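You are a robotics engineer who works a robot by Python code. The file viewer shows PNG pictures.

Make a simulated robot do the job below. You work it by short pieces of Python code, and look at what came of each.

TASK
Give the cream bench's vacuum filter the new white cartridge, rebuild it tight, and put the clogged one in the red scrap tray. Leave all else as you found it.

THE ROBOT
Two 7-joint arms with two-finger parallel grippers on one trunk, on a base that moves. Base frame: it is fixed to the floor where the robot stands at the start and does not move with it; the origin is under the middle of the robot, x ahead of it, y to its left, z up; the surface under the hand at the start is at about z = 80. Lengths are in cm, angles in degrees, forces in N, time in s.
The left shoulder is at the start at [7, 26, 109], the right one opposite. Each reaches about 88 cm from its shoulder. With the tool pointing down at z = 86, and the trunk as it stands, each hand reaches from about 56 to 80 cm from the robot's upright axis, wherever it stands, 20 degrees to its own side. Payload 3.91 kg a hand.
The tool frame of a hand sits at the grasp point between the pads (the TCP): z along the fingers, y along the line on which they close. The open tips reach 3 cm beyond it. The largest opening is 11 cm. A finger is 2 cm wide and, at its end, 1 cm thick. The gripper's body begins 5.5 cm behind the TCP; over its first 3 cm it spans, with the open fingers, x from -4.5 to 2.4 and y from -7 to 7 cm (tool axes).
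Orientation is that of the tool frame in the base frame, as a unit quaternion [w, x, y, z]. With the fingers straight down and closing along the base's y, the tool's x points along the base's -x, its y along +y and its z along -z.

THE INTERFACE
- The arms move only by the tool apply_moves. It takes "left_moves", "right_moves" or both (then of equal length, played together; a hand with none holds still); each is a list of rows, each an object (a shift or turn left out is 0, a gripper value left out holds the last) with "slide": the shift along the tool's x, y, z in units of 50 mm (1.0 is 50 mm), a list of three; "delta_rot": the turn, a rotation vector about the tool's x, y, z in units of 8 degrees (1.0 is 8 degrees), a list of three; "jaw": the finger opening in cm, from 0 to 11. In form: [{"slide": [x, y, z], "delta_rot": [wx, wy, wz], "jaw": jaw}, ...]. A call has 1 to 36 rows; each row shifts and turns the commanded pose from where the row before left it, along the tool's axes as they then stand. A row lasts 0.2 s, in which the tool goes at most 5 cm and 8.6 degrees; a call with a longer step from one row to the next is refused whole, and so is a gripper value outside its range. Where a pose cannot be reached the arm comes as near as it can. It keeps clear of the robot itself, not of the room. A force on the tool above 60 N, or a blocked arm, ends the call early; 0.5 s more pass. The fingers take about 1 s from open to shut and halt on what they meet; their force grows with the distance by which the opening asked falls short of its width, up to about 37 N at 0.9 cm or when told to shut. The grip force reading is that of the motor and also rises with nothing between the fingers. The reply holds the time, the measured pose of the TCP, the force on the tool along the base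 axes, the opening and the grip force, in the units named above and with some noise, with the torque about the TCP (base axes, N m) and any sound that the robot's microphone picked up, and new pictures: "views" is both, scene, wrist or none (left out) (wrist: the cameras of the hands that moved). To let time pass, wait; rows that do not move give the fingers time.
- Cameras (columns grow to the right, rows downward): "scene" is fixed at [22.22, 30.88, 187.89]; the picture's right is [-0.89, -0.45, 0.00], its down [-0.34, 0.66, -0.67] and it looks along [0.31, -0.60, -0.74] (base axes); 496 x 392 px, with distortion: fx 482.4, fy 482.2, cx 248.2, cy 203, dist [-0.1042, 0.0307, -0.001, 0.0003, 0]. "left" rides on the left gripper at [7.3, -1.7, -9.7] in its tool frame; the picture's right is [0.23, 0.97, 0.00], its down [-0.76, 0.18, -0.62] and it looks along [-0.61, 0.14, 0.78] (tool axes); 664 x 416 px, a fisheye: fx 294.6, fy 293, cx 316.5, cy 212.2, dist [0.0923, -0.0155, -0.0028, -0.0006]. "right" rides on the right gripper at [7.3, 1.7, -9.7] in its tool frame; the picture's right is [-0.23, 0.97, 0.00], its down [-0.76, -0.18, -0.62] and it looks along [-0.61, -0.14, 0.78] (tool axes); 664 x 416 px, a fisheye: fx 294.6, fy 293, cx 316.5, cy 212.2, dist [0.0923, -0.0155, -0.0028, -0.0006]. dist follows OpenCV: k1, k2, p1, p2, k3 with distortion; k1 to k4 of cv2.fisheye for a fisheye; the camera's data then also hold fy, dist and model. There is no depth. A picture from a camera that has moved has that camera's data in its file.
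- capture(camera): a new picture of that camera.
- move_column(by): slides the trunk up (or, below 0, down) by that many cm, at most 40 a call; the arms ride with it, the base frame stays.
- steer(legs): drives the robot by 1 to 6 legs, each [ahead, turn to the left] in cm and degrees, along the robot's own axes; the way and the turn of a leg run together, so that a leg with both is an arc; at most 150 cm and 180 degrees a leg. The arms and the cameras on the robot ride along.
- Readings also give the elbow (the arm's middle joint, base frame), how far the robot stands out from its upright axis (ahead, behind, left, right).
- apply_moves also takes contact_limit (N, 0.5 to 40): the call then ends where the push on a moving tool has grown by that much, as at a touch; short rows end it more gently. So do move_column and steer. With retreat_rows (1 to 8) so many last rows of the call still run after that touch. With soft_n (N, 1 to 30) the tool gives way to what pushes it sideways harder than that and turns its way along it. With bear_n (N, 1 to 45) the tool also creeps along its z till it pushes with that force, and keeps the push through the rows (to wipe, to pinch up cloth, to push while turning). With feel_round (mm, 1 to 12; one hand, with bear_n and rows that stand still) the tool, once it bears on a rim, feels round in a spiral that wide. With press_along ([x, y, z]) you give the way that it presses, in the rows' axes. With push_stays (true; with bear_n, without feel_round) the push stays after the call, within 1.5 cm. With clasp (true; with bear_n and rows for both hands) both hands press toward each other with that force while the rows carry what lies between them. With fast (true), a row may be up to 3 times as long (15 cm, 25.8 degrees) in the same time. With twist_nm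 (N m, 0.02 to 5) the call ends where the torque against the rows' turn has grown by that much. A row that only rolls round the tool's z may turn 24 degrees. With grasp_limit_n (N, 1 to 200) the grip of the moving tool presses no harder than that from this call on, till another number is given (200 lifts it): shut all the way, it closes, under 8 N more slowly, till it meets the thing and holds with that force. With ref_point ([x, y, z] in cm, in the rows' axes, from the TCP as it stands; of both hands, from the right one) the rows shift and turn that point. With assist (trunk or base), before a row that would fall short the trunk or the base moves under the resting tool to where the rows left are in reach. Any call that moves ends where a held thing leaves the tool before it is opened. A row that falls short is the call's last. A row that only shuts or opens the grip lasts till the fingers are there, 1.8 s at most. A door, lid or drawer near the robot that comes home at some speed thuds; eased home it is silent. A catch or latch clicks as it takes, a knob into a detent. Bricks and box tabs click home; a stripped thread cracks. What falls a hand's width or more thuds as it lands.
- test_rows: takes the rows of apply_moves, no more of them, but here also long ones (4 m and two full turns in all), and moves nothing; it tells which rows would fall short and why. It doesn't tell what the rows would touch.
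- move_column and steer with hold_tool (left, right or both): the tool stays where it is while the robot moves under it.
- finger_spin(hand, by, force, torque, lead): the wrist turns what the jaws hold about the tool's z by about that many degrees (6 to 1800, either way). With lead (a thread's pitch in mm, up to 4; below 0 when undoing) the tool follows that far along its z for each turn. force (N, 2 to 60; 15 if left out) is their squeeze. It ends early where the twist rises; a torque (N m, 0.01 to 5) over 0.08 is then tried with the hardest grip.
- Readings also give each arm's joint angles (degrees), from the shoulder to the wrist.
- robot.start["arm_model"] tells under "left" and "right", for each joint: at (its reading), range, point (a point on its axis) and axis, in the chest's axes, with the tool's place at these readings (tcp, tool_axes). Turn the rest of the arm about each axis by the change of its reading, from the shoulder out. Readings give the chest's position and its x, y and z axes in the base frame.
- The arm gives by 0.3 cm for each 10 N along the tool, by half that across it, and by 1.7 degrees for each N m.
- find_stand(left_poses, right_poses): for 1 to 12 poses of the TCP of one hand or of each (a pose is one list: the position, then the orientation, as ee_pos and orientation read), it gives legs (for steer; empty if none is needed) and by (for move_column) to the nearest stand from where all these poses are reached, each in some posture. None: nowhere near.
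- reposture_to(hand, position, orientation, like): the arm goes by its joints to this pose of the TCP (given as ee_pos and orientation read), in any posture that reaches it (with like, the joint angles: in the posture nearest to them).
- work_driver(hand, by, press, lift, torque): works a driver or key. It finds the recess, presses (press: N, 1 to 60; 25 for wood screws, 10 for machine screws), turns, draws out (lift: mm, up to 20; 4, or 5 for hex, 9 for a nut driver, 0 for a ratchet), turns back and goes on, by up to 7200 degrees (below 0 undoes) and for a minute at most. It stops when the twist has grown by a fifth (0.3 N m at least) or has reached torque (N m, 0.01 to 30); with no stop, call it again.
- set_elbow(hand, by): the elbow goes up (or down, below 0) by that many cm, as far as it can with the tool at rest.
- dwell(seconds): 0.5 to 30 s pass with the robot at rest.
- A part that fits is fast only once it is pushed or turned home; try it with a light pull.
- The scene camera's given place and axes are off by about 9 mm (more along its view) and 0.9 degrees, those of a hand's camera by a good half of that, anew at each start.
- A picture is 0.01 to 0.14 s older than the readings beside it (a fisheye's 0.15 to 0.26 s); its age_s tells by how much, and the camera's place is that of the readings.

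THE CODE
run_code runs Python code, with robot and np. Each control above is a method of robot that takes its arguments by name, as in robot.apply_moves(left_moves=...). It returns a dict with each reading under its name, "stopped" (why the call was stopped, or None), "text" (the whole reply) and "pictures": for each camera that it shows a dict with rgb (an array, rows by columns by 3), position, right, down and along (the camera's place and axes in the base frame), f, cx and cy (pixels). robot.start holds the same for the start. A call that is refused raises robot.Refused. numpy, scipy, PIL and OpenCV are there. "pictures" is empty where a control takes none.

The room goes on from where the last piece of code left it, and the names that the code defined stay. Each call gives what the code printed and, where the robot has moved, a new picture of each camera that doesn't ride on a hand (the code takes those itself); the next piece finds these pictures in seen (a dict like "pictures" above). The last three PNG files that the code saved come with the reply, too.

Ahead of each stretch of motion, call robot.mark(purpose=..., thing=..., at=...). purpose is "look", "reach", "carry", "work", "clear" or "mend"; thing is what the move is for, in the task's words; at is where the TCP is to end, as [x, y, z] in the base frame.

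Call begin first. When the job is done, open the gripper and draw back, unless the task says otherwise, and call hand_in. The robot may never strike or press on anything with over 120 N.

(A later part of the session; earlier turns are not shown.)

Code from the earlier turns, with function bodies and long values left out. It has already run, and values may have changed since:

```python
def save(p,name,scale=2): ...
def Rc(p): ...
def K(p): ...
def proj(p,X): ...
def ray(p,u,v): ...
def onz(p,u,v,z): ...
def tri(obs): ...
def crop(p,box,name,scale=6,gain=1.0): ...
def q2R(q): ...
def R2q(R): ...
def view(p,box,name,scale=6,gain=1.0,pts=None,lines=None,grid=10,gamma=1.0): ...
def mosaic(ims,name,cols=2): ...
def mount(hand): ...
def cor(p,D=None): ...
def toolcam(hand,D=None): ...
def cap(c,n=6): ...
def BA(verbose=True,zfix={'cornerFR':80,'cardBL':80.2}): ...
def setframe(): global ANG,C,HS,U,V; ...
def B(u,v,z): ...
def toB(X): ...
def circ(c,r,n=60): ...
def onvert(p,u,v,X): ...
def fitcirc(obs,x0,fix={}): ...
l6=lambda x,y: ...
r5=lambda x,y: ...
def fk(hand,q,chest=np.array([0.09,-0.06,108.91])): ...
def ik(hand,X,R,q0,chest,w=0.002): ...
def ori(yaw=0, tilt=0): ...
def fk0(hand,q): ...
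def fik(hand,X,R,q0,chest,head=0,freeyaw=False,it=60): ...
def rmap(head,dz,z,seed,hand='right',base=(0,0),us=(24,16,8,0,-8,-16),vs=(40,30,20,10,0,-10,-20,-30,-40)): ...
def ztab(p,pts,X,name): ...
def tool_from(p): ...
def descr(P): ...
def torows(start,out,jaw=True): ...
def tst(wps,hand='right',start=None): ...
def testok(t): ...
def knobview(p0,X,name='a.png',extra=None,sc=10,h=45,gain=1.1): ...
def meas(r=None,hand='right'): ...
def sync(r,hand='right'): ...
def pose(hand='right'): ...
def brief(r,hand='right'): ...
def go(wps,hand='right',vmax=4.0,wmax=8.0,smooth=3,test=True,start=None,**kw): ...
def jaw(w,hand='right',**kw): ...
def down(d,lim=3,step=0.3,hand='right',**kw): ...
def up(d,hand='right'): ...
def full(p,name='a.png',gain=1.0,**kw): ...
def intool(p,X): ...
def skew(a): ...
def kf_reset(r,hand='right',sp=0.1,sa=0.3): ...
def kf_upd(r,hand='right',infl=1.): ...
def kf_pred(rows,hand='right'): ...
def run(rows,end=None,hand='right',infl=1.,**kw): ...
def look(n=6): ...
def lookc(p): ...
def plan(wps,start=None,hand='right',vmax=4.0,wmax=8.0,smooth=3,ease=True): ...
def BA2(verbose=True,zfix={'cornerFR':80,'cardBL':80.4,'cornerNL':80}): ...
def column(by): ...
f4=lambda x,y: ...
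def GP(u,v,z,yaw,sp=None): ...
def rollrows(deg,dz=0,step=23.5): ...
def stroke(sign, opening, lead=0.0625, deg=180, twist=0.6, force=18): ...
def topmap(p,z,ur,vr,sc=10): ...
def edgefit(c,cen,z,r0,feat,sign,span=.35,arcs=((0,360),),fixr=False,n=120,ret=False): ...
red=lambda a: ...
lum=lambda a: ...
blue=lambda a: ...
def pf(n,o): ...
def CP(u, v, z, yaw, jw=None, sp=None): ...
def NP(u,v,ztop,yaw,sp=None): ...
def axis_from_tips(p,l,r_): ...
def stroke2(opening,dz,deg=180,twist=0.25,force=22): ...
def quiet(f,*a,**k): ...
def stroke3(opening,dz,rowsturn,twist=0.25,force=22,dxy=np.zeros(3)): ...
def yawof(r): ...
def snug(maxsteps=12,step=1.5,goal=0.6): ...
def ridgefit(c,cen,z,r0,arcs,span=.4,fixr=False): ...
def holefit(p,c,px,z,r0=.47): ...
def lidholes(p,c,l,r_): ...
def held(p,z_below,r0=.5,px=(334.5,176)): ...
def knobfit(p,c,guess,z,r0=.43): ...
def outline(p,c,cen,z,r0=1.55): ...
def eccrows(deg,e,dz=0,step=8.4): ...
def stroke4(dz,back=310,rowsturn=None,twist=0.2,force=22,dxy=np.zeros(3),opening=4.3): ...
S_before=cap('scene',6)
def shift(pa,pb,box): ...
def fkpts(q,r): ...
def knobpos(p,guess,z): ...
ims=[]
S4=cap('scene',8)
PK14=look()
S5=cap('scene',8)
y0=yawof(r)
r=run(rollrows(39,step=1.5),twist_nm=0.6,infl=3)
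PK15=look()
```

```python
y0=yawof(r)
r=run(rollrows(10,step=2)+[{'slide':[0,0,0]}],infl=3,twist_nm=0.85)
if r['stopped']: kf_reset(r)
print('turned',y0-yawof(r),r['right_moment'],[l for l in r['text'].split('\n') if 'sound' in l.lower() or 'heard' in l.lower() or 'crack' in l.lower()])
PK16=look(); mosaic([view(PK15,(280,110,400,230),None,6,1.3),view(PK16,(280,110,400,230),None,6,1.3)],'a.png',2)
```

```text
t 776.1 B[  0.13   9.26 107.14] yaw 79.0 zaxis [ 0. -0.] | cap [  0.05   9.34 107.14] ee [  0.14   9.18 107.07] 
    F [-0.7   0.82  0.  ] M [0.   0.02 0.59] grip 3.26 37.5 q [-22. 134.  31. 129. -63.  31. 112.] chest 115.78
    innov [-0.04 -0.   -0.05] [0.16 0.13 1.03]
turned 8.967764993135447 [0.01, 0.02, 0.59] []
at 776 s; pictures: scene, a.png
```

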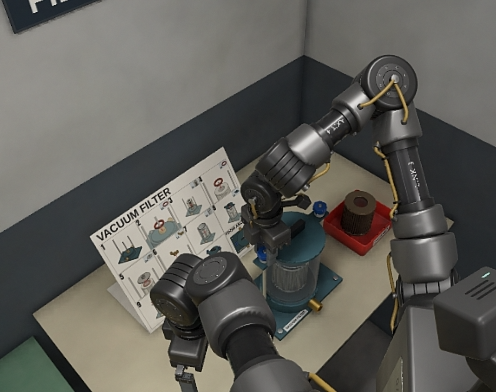

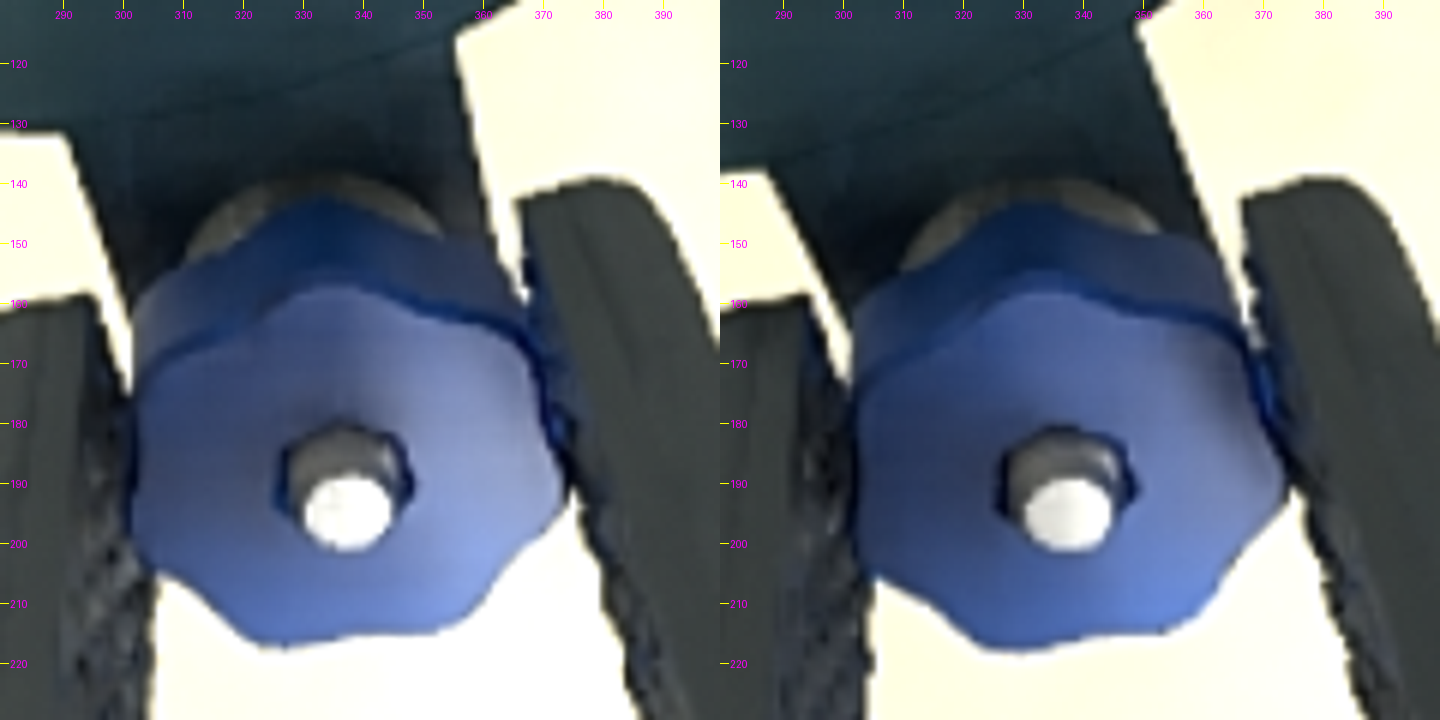

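```python
robot.mark(purpose='clear',thing='second blue knob',at=B(0.1,9.3,111).tolist())
r=jaw(4.4)
PK17=look()
robot.mark(purpose='reach',thing='blue knob',at=B(0,-9.5,107.15).tolist())
X,R=pose()
wp=[(X+[0,0,4.2],ori(82)),(B(0.05,0,112.3),ori(110)),(B(0.0,-9.5,111.5),ori(140.5)),(B(0.0,-9.5,109.3),ori(140.5))]
r=go(wp,vmax=3.2)
PK18=look(); c=cor(lookc(PK18))
kp,px=knobpos(PK18,B(0,-9.5,105.85),105.85); print(toB(kp),px, toB(onz(c,*px,105.87)))
view(PK18,(260,90,420,230),'a.png',6,1.2,pts=[px])
```

```text
t 776.7 B[  0.12   9.22 107.06] yaw 79.0 zaxis [ 0. -0.] | cap [  0.13   9.29 106.98] ee [  0.1    9.1  107.01] 
    F [-0.01  0.08  0.15] M [ 0.04 -0.02  0.  ] grip 4.45 0.1 q [-22. 134.  31. 129. -64.  31. 113.] chest 115.78
    innov [-0.01 -0.06 -0.15] [ 0.08  0.15 -0.04]
t 779.8 B[ -0.09  -9.48 109.32] yaw 140.4 zaxis [ 0. -0.] | cap [ -0.27  -9.41 109.27] ee [ -0.09  -9.49 109.34] 
    F [ 0.16 -0.16  0.5 ] M [ 0.03  0.   -0.05] grip 4.45 0.1 q [ 15. 130. -12. 127. -70.  34.  17.] chest 115.74
    innov [-0.18  0.05  0.01] [-0.26  0.08  0.08]
[  0.18  -9.65 105.98] [331.44 158.57] [  0.14  -9.61 105.87]
at 780 s; pictures: scene, a.png
```

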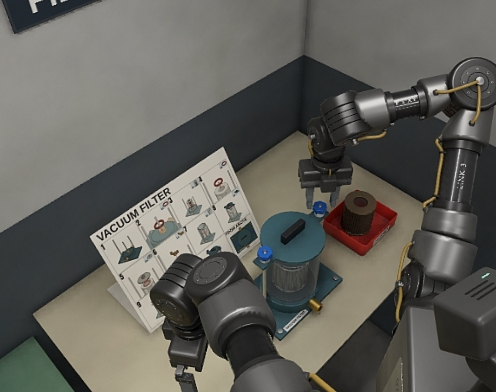

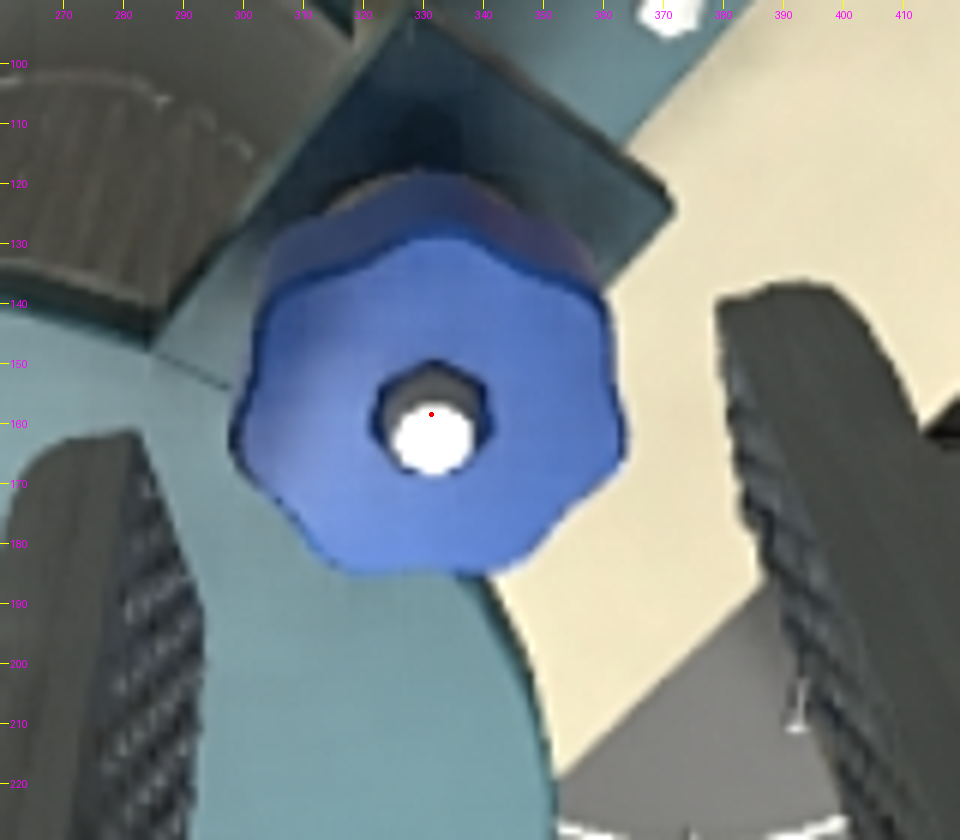

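```python
r=go([(B(0.14,-9.61,107.12),ori(140.5))],vmax=0.9,smooth=1)
r=jaw(0,grasp_limit_n=200)
PK19=look(); y0=yawof(r); print(r['right_moment'])
robot.mark(purpose='work',thing='blue knob',at=pose()[0].tolist())
r=run(rollrows(72,step=2),twist_nm=0.58,infl=3)
if r['stopped']: kf_reset(r)
print('turned',y0-yawof(r),r['right_moment'],[l for l in r['text'].split('\n') if 'sound' in l.lower() or 'heard' in l.lower() or 'crack' in l.lower()])
PK20=look(); mosaic([view(PK19,(280,110,400,230),None,6,1.3),view(PK20,(280,110,400,230),None,6,1.3)],'a.png',2)
```

```text
t 780.8 B[  0.17  -9.6  107.13] yaw 140.5 zaxis [ 0. -0.] | cap [  0.18  -9.56 107.03] ee [  0.27  -9.59 107.24] 
    F [0.41 0.03 0.1 ] M [0.06 0.   0.02] grip 4.45 0.0 q [ 15. 128. -13. 128. -69.  31.  18.] chest 115.74
    innov [0.09 0.03 0.02] [-0.21  0.02  0.09]
t 781.7 B[  0.17  -9.6  107.13] yaw 140.5 zaxis [-0. -0.] | cap [  0.19  -9.55 107.11] ee [  0.11  -9.68 107.18] 
    F [-1.17 -0.57  0.63] M [ 0.06 -0.03  0.01] grip 3.08 37.1 q [ 15. 128. -13. 128. -69.  31.  18.] chest 115.74
    innov [-0.02 -0.02  0.01] [0.09 0.11 0.02]
[0.05, -0.05, 0.01]
t 789.4 B[  0.16  -9.61 107.13] yaw 85.9 zaxis [-0. -0.] | cap [  0.01  -9.57 107.06] ee [  0.05  -9.76 107.21] 
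    F [-1.45 -1.65  1.3 ] M [ 0.13  0.28 -0.17] grip 3.08 36.7 q [ 14. 130. -15. 128. -67.  31.  72.] chest 115.78
   >> stopped in row 29 (right hand): the torque grew by the amount asked; the commanded pose is now the measured one ['stopped in row 29 (right hand): the torque grew by the amount asked; the commanded pose is now the measured one']
    innov [-0.14 -0.06  0.  ] [0.02 0.15 3.44]
turned 54.593307635359594 [0.21, 0.22, -0.17] []
at 789 s; pictures: scene, a.png
```

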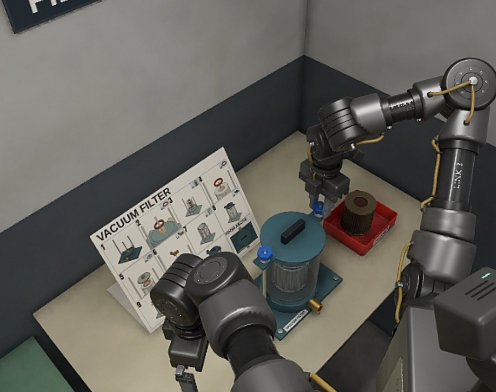

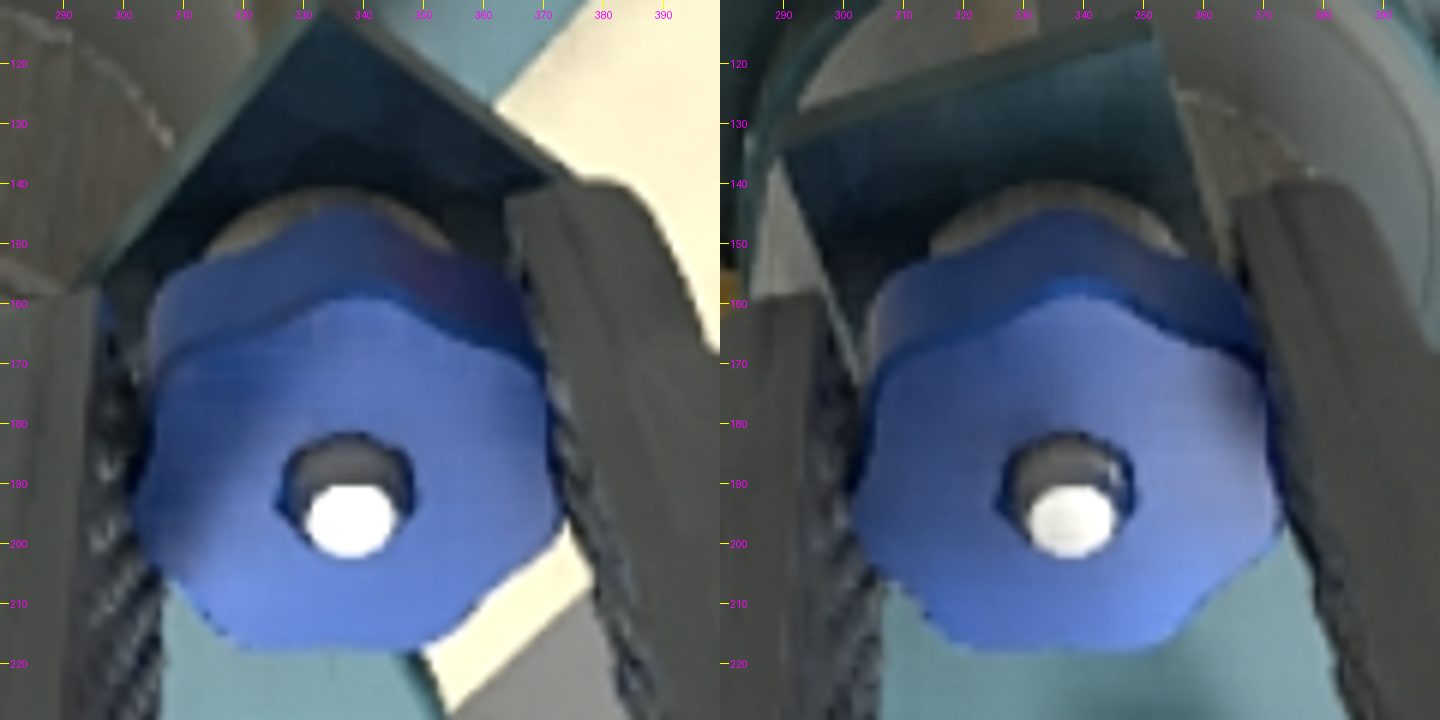

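```python
y0=yawof(r)
r=run(rollrows(5,step=2.5)+[{'slide':[0,0,0]}],infl=3,twist_nm=0.95)
if r['stopped']: kf_reset(r)
print('turned',y0-yawof(r),r['right_moment'],[l for l in r['text'].split('\n') if 'sound' in l.lower() or 'heard' in l.lower() or 'crack' in l.lower()])
PK21=look(); mosaic([view(PK20,(280,110,400,230),None,6,1.3),view(PK21,(280,110,400,230),None,6,1.3)],'a.png',2)
full(PK21,'now.png')
```

```text
t 790.4 B[  0.02  -9.67 107.14] yaw 81.2 zaxis [-0. -0.] | cap [ -0.12  -9.7  107.19] ee [  0.04  -9.75 107.21] 
    F [-2.3  -1.63  2.4 ] M [0.11 0.34 0.58] grip 3.08 37.1 q [ 14. 129. -15. 128. -67.  31.  76.] chest 115.78
    innov [-0.07 -0.06  0.07] [0.12 0.1  1.35]
turned 3.6553920984010233 [0.21, 0.29, 0.58] []
at 790 s; pictures: scene, a.png, now.png
```

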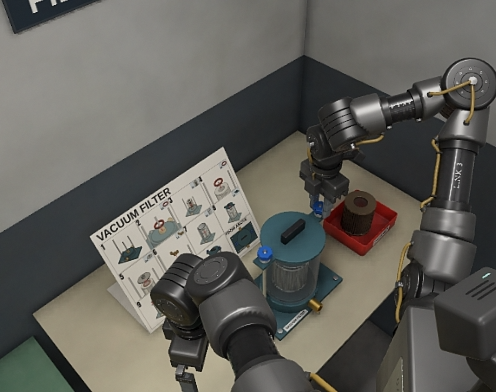

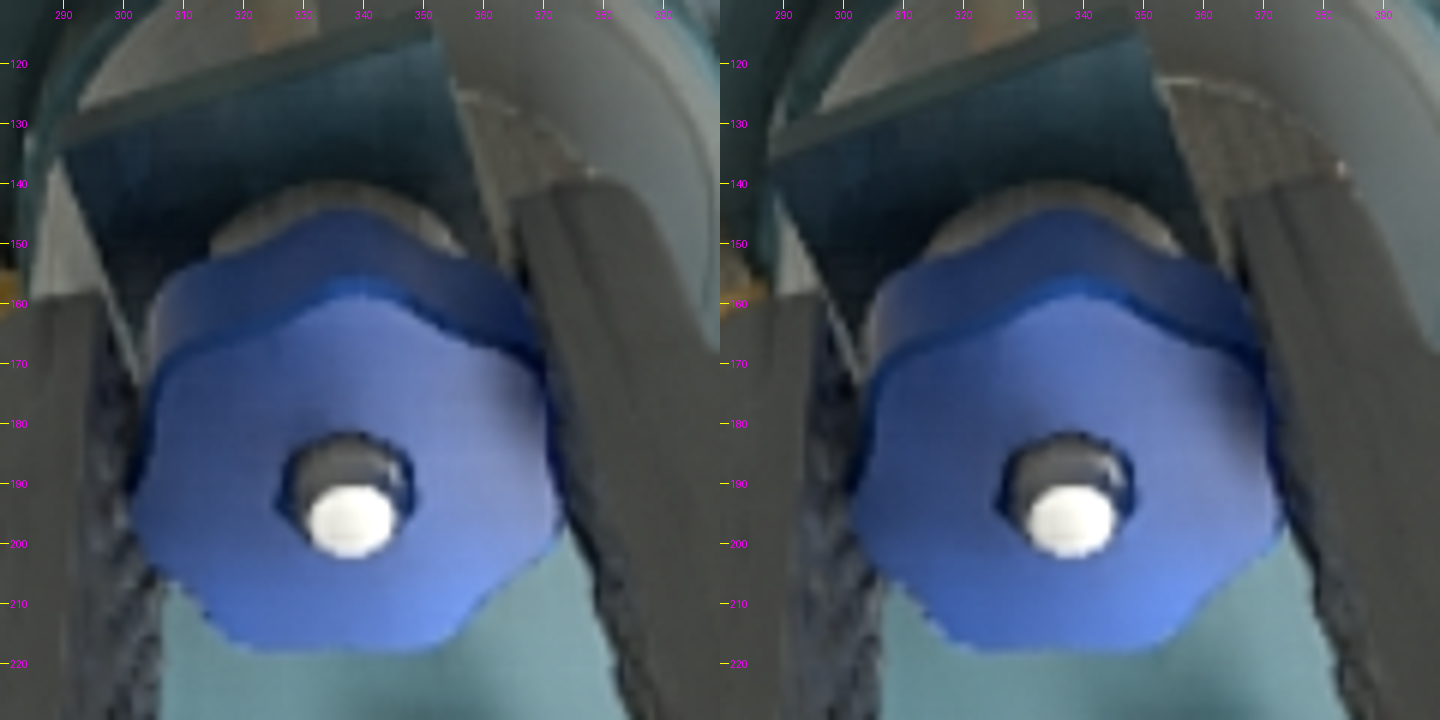

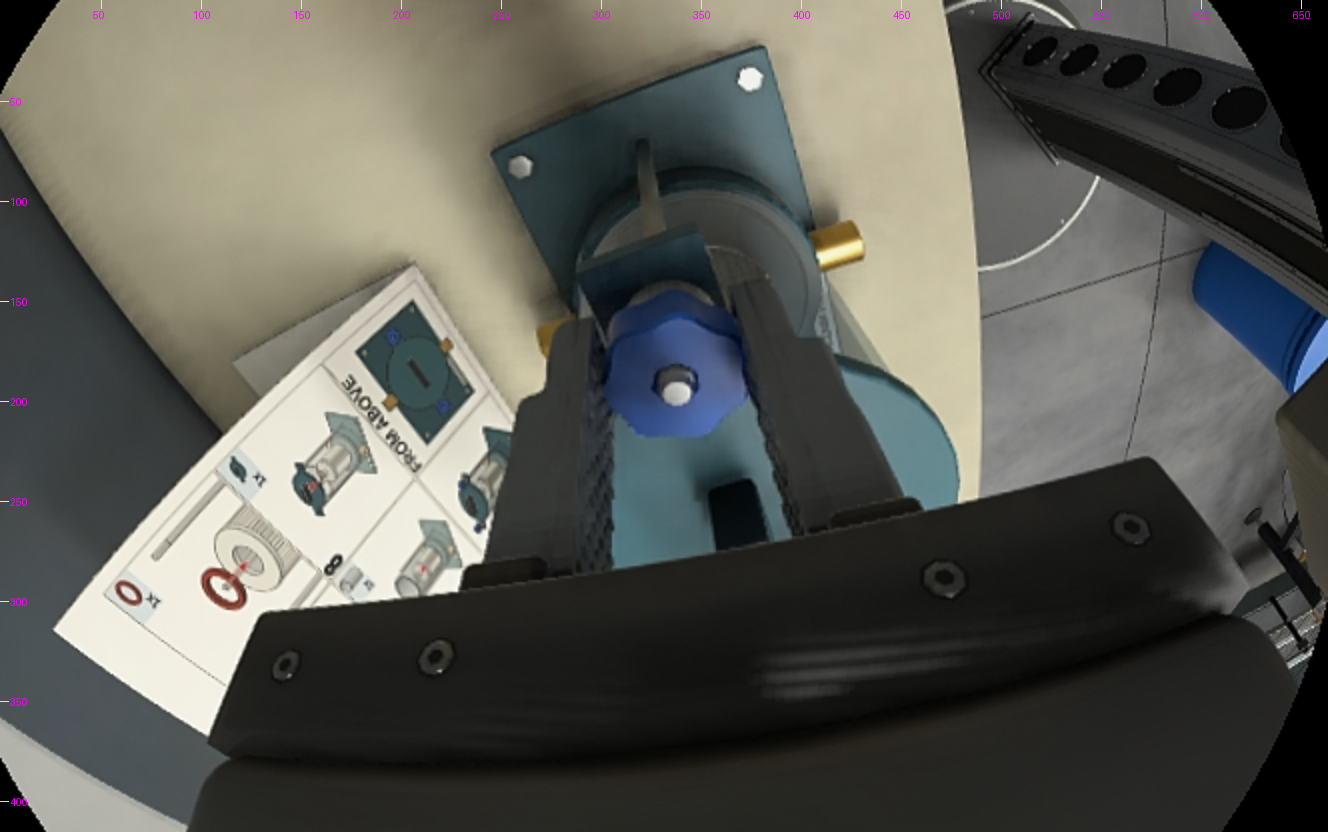

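```python
robot.mark(purpose='clear',thing='vacuum filter',at=B(-4,-22,121).tolist())
r=jaw(5.0)
X,R=pose()
r=go([(X+[0,0,5.5],ori(84),5.0),(B(-4,-22,121),ori(130),9.0)],vmax=3.4)
SE=cap('scene',10); PE=look()
S0=robot.start['pictures']['scene']
mosaic([view(S0,(150,110,470,392),None,3,1.2),view(SE,(150,110,470,392),None,3,1.2)],'a.png',2)
mosaic([view(S0,(240,190,350,340),None,7,1.3),view(SE,(240,190,350,340),None,7,1.3)],'b.png',2)
full(PE,'now.png')
for nm,bx in (('earL',(250,262,266,272)),('handle',(278,228,295,247)),('plate',(325,268,345,288)),('card',(200,160,245,230)),('tray',(325,228,370,256))):
    print(nm,shift(S0,SE,bx))
```

```text
t 791.3 B[  0.1   -9.62 107.12] yaw 81.3 zaxis [-0. -0.] | cap [  0.1   -9.64 107.09] ee [  0.2   -9.52 107.11] 
    F [-1.   -0.73  0.2 ] M [ 0.   -0.03 -0.02] grip 4.96 0.0 q [ 14. 129. -15. 128. -67.  31.  77.] chest 115.78
    innov [ 0.13  0.09 -0.05] [0.03 0.12 0.19]
t 794.2 B[ -4.07 -22.04 120.99] yaw 130.0 zaxis [0. 0.] | cap [ -4.11 -21.9  121.01] ee [ -4.14 -22.28 121.03] 
    F [-0.03 -0.22 -0.6 ] M [ 0.03 -0.04  0.  ] grip 9.29 0.0 q [ 26. 147. -29. 107. -82.  50. -13.] chest 115.83
    innov [-0.13 -0.09  0.02] [-0.03 -0.35  0.11]
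earL [ 0.05 33.82]
handle [-0.03 -0.24]
plate [-0.01 -0.11]
card [-0. -0.]
tray [0. 0.]
at 794 s; pictures: scene, a.png, b.png, now.png
```

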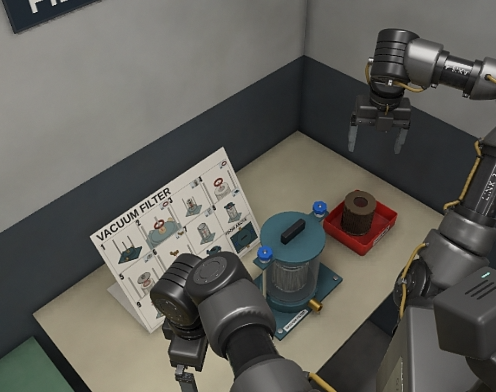

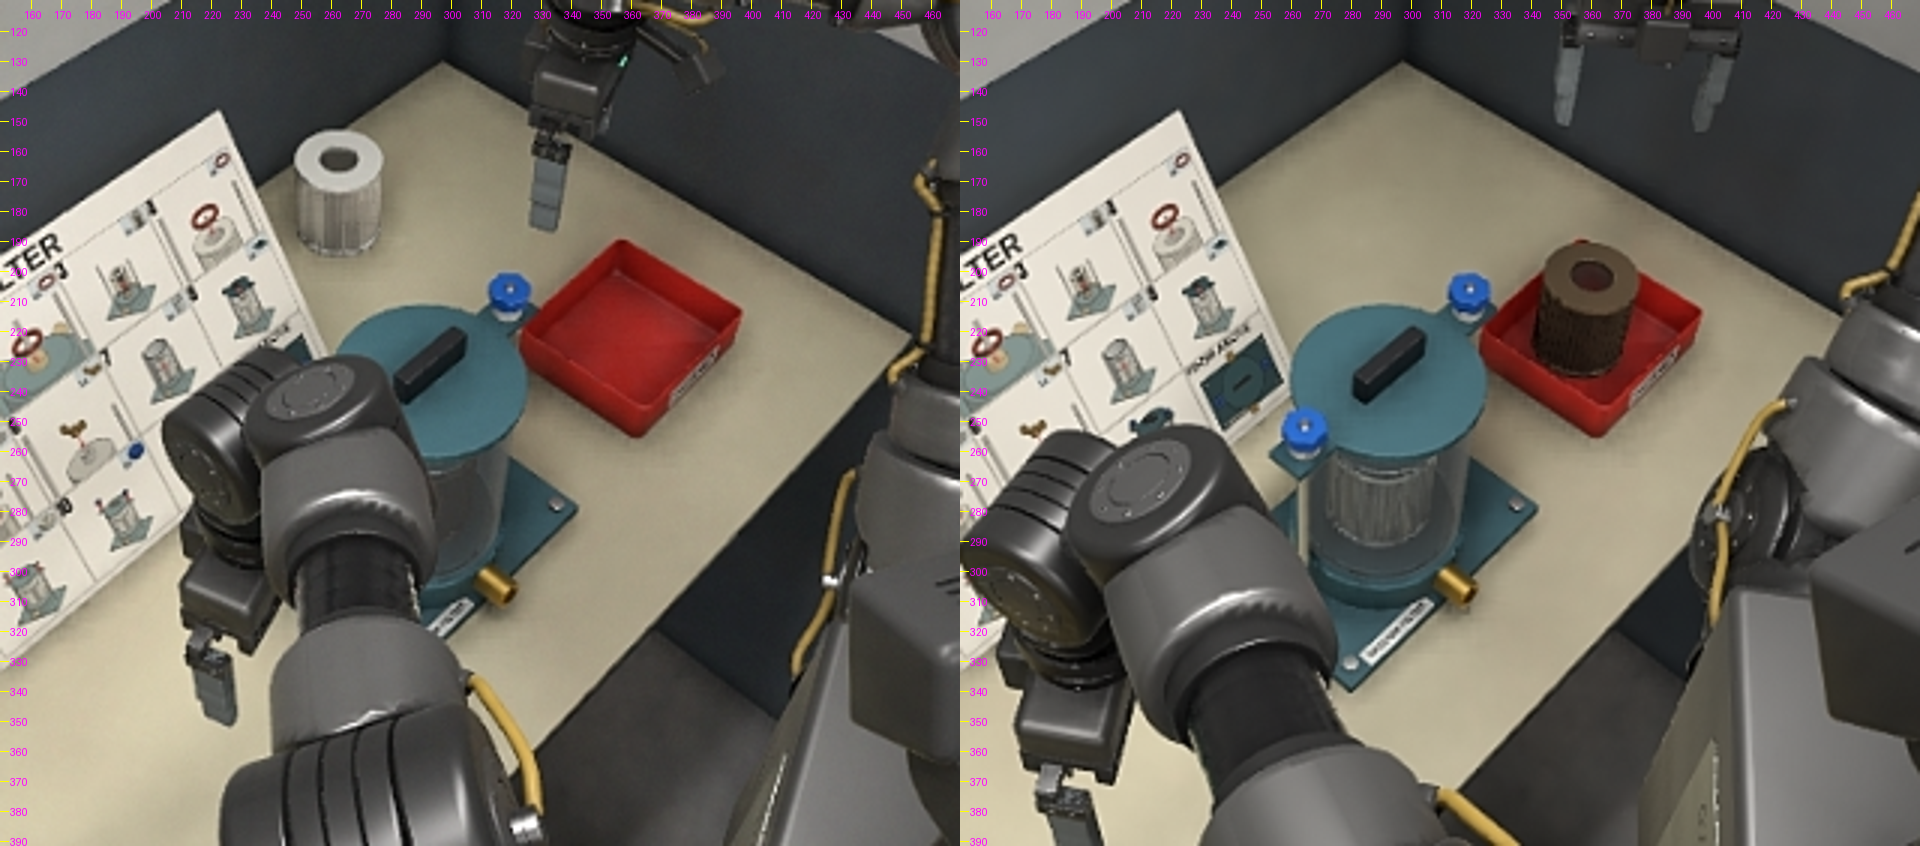

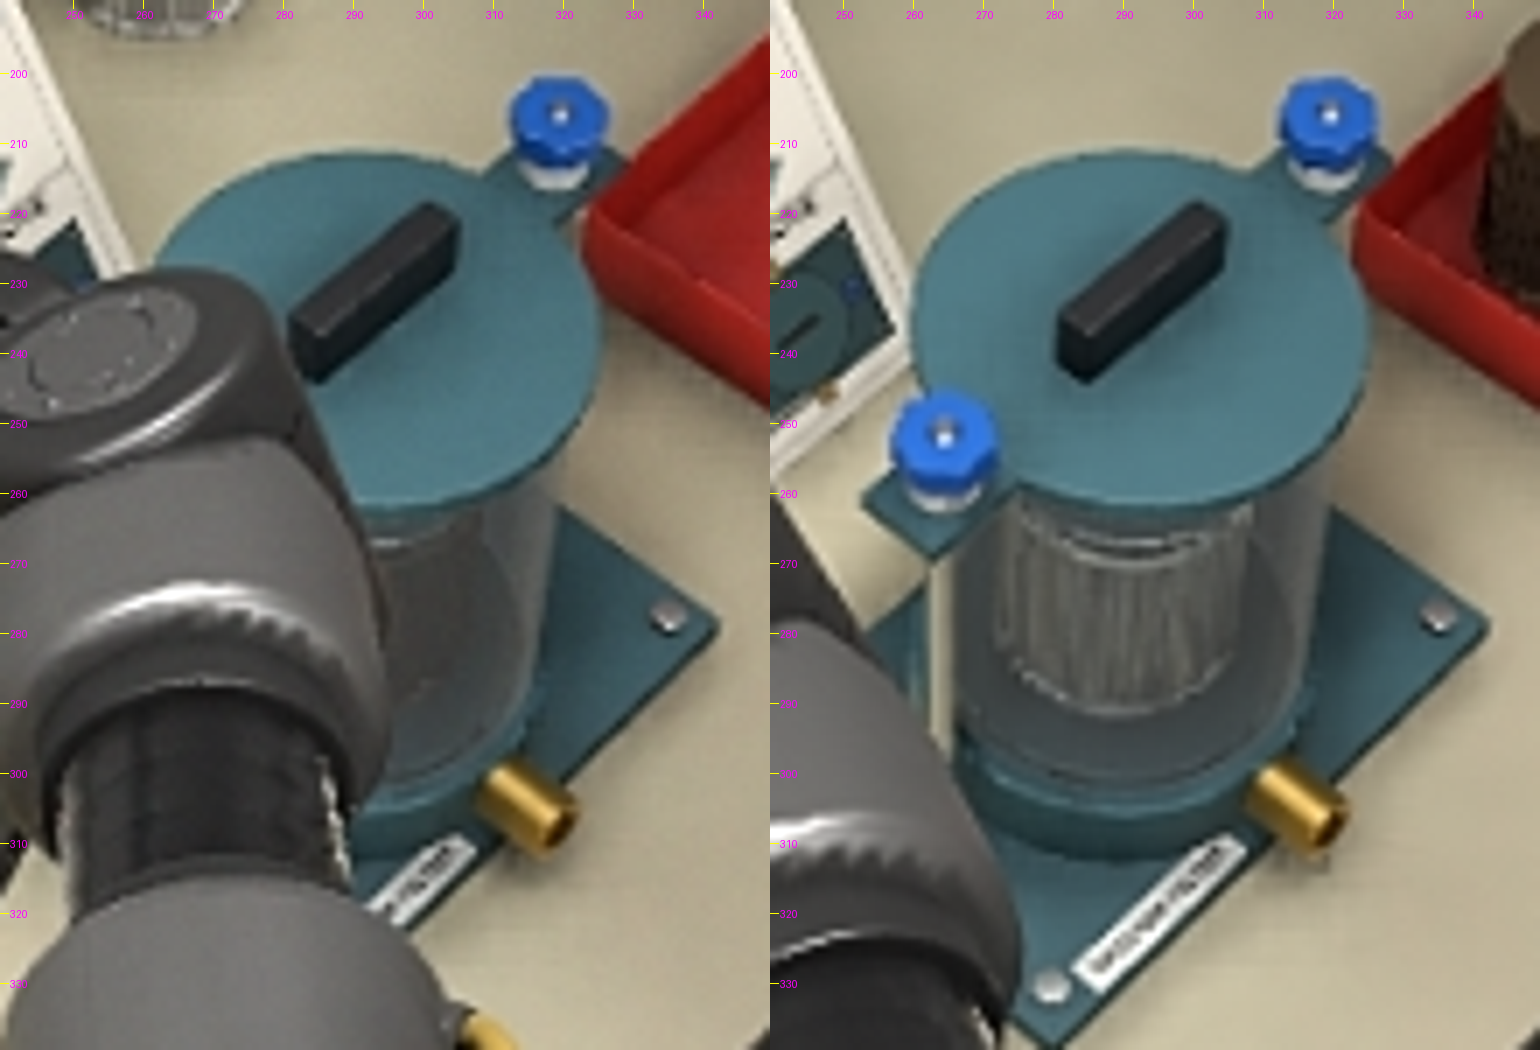

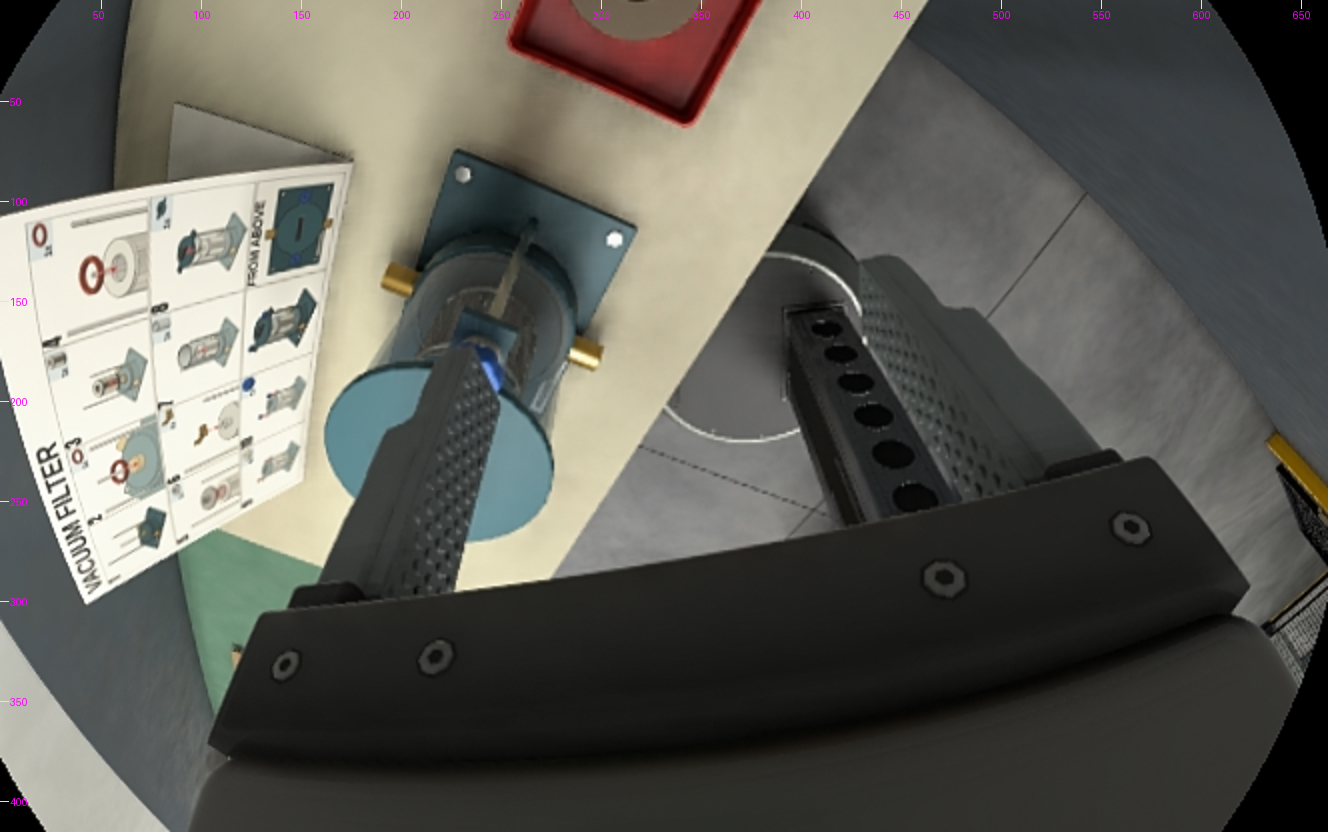

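Request:
hand_in()

```text
Handed in.
```

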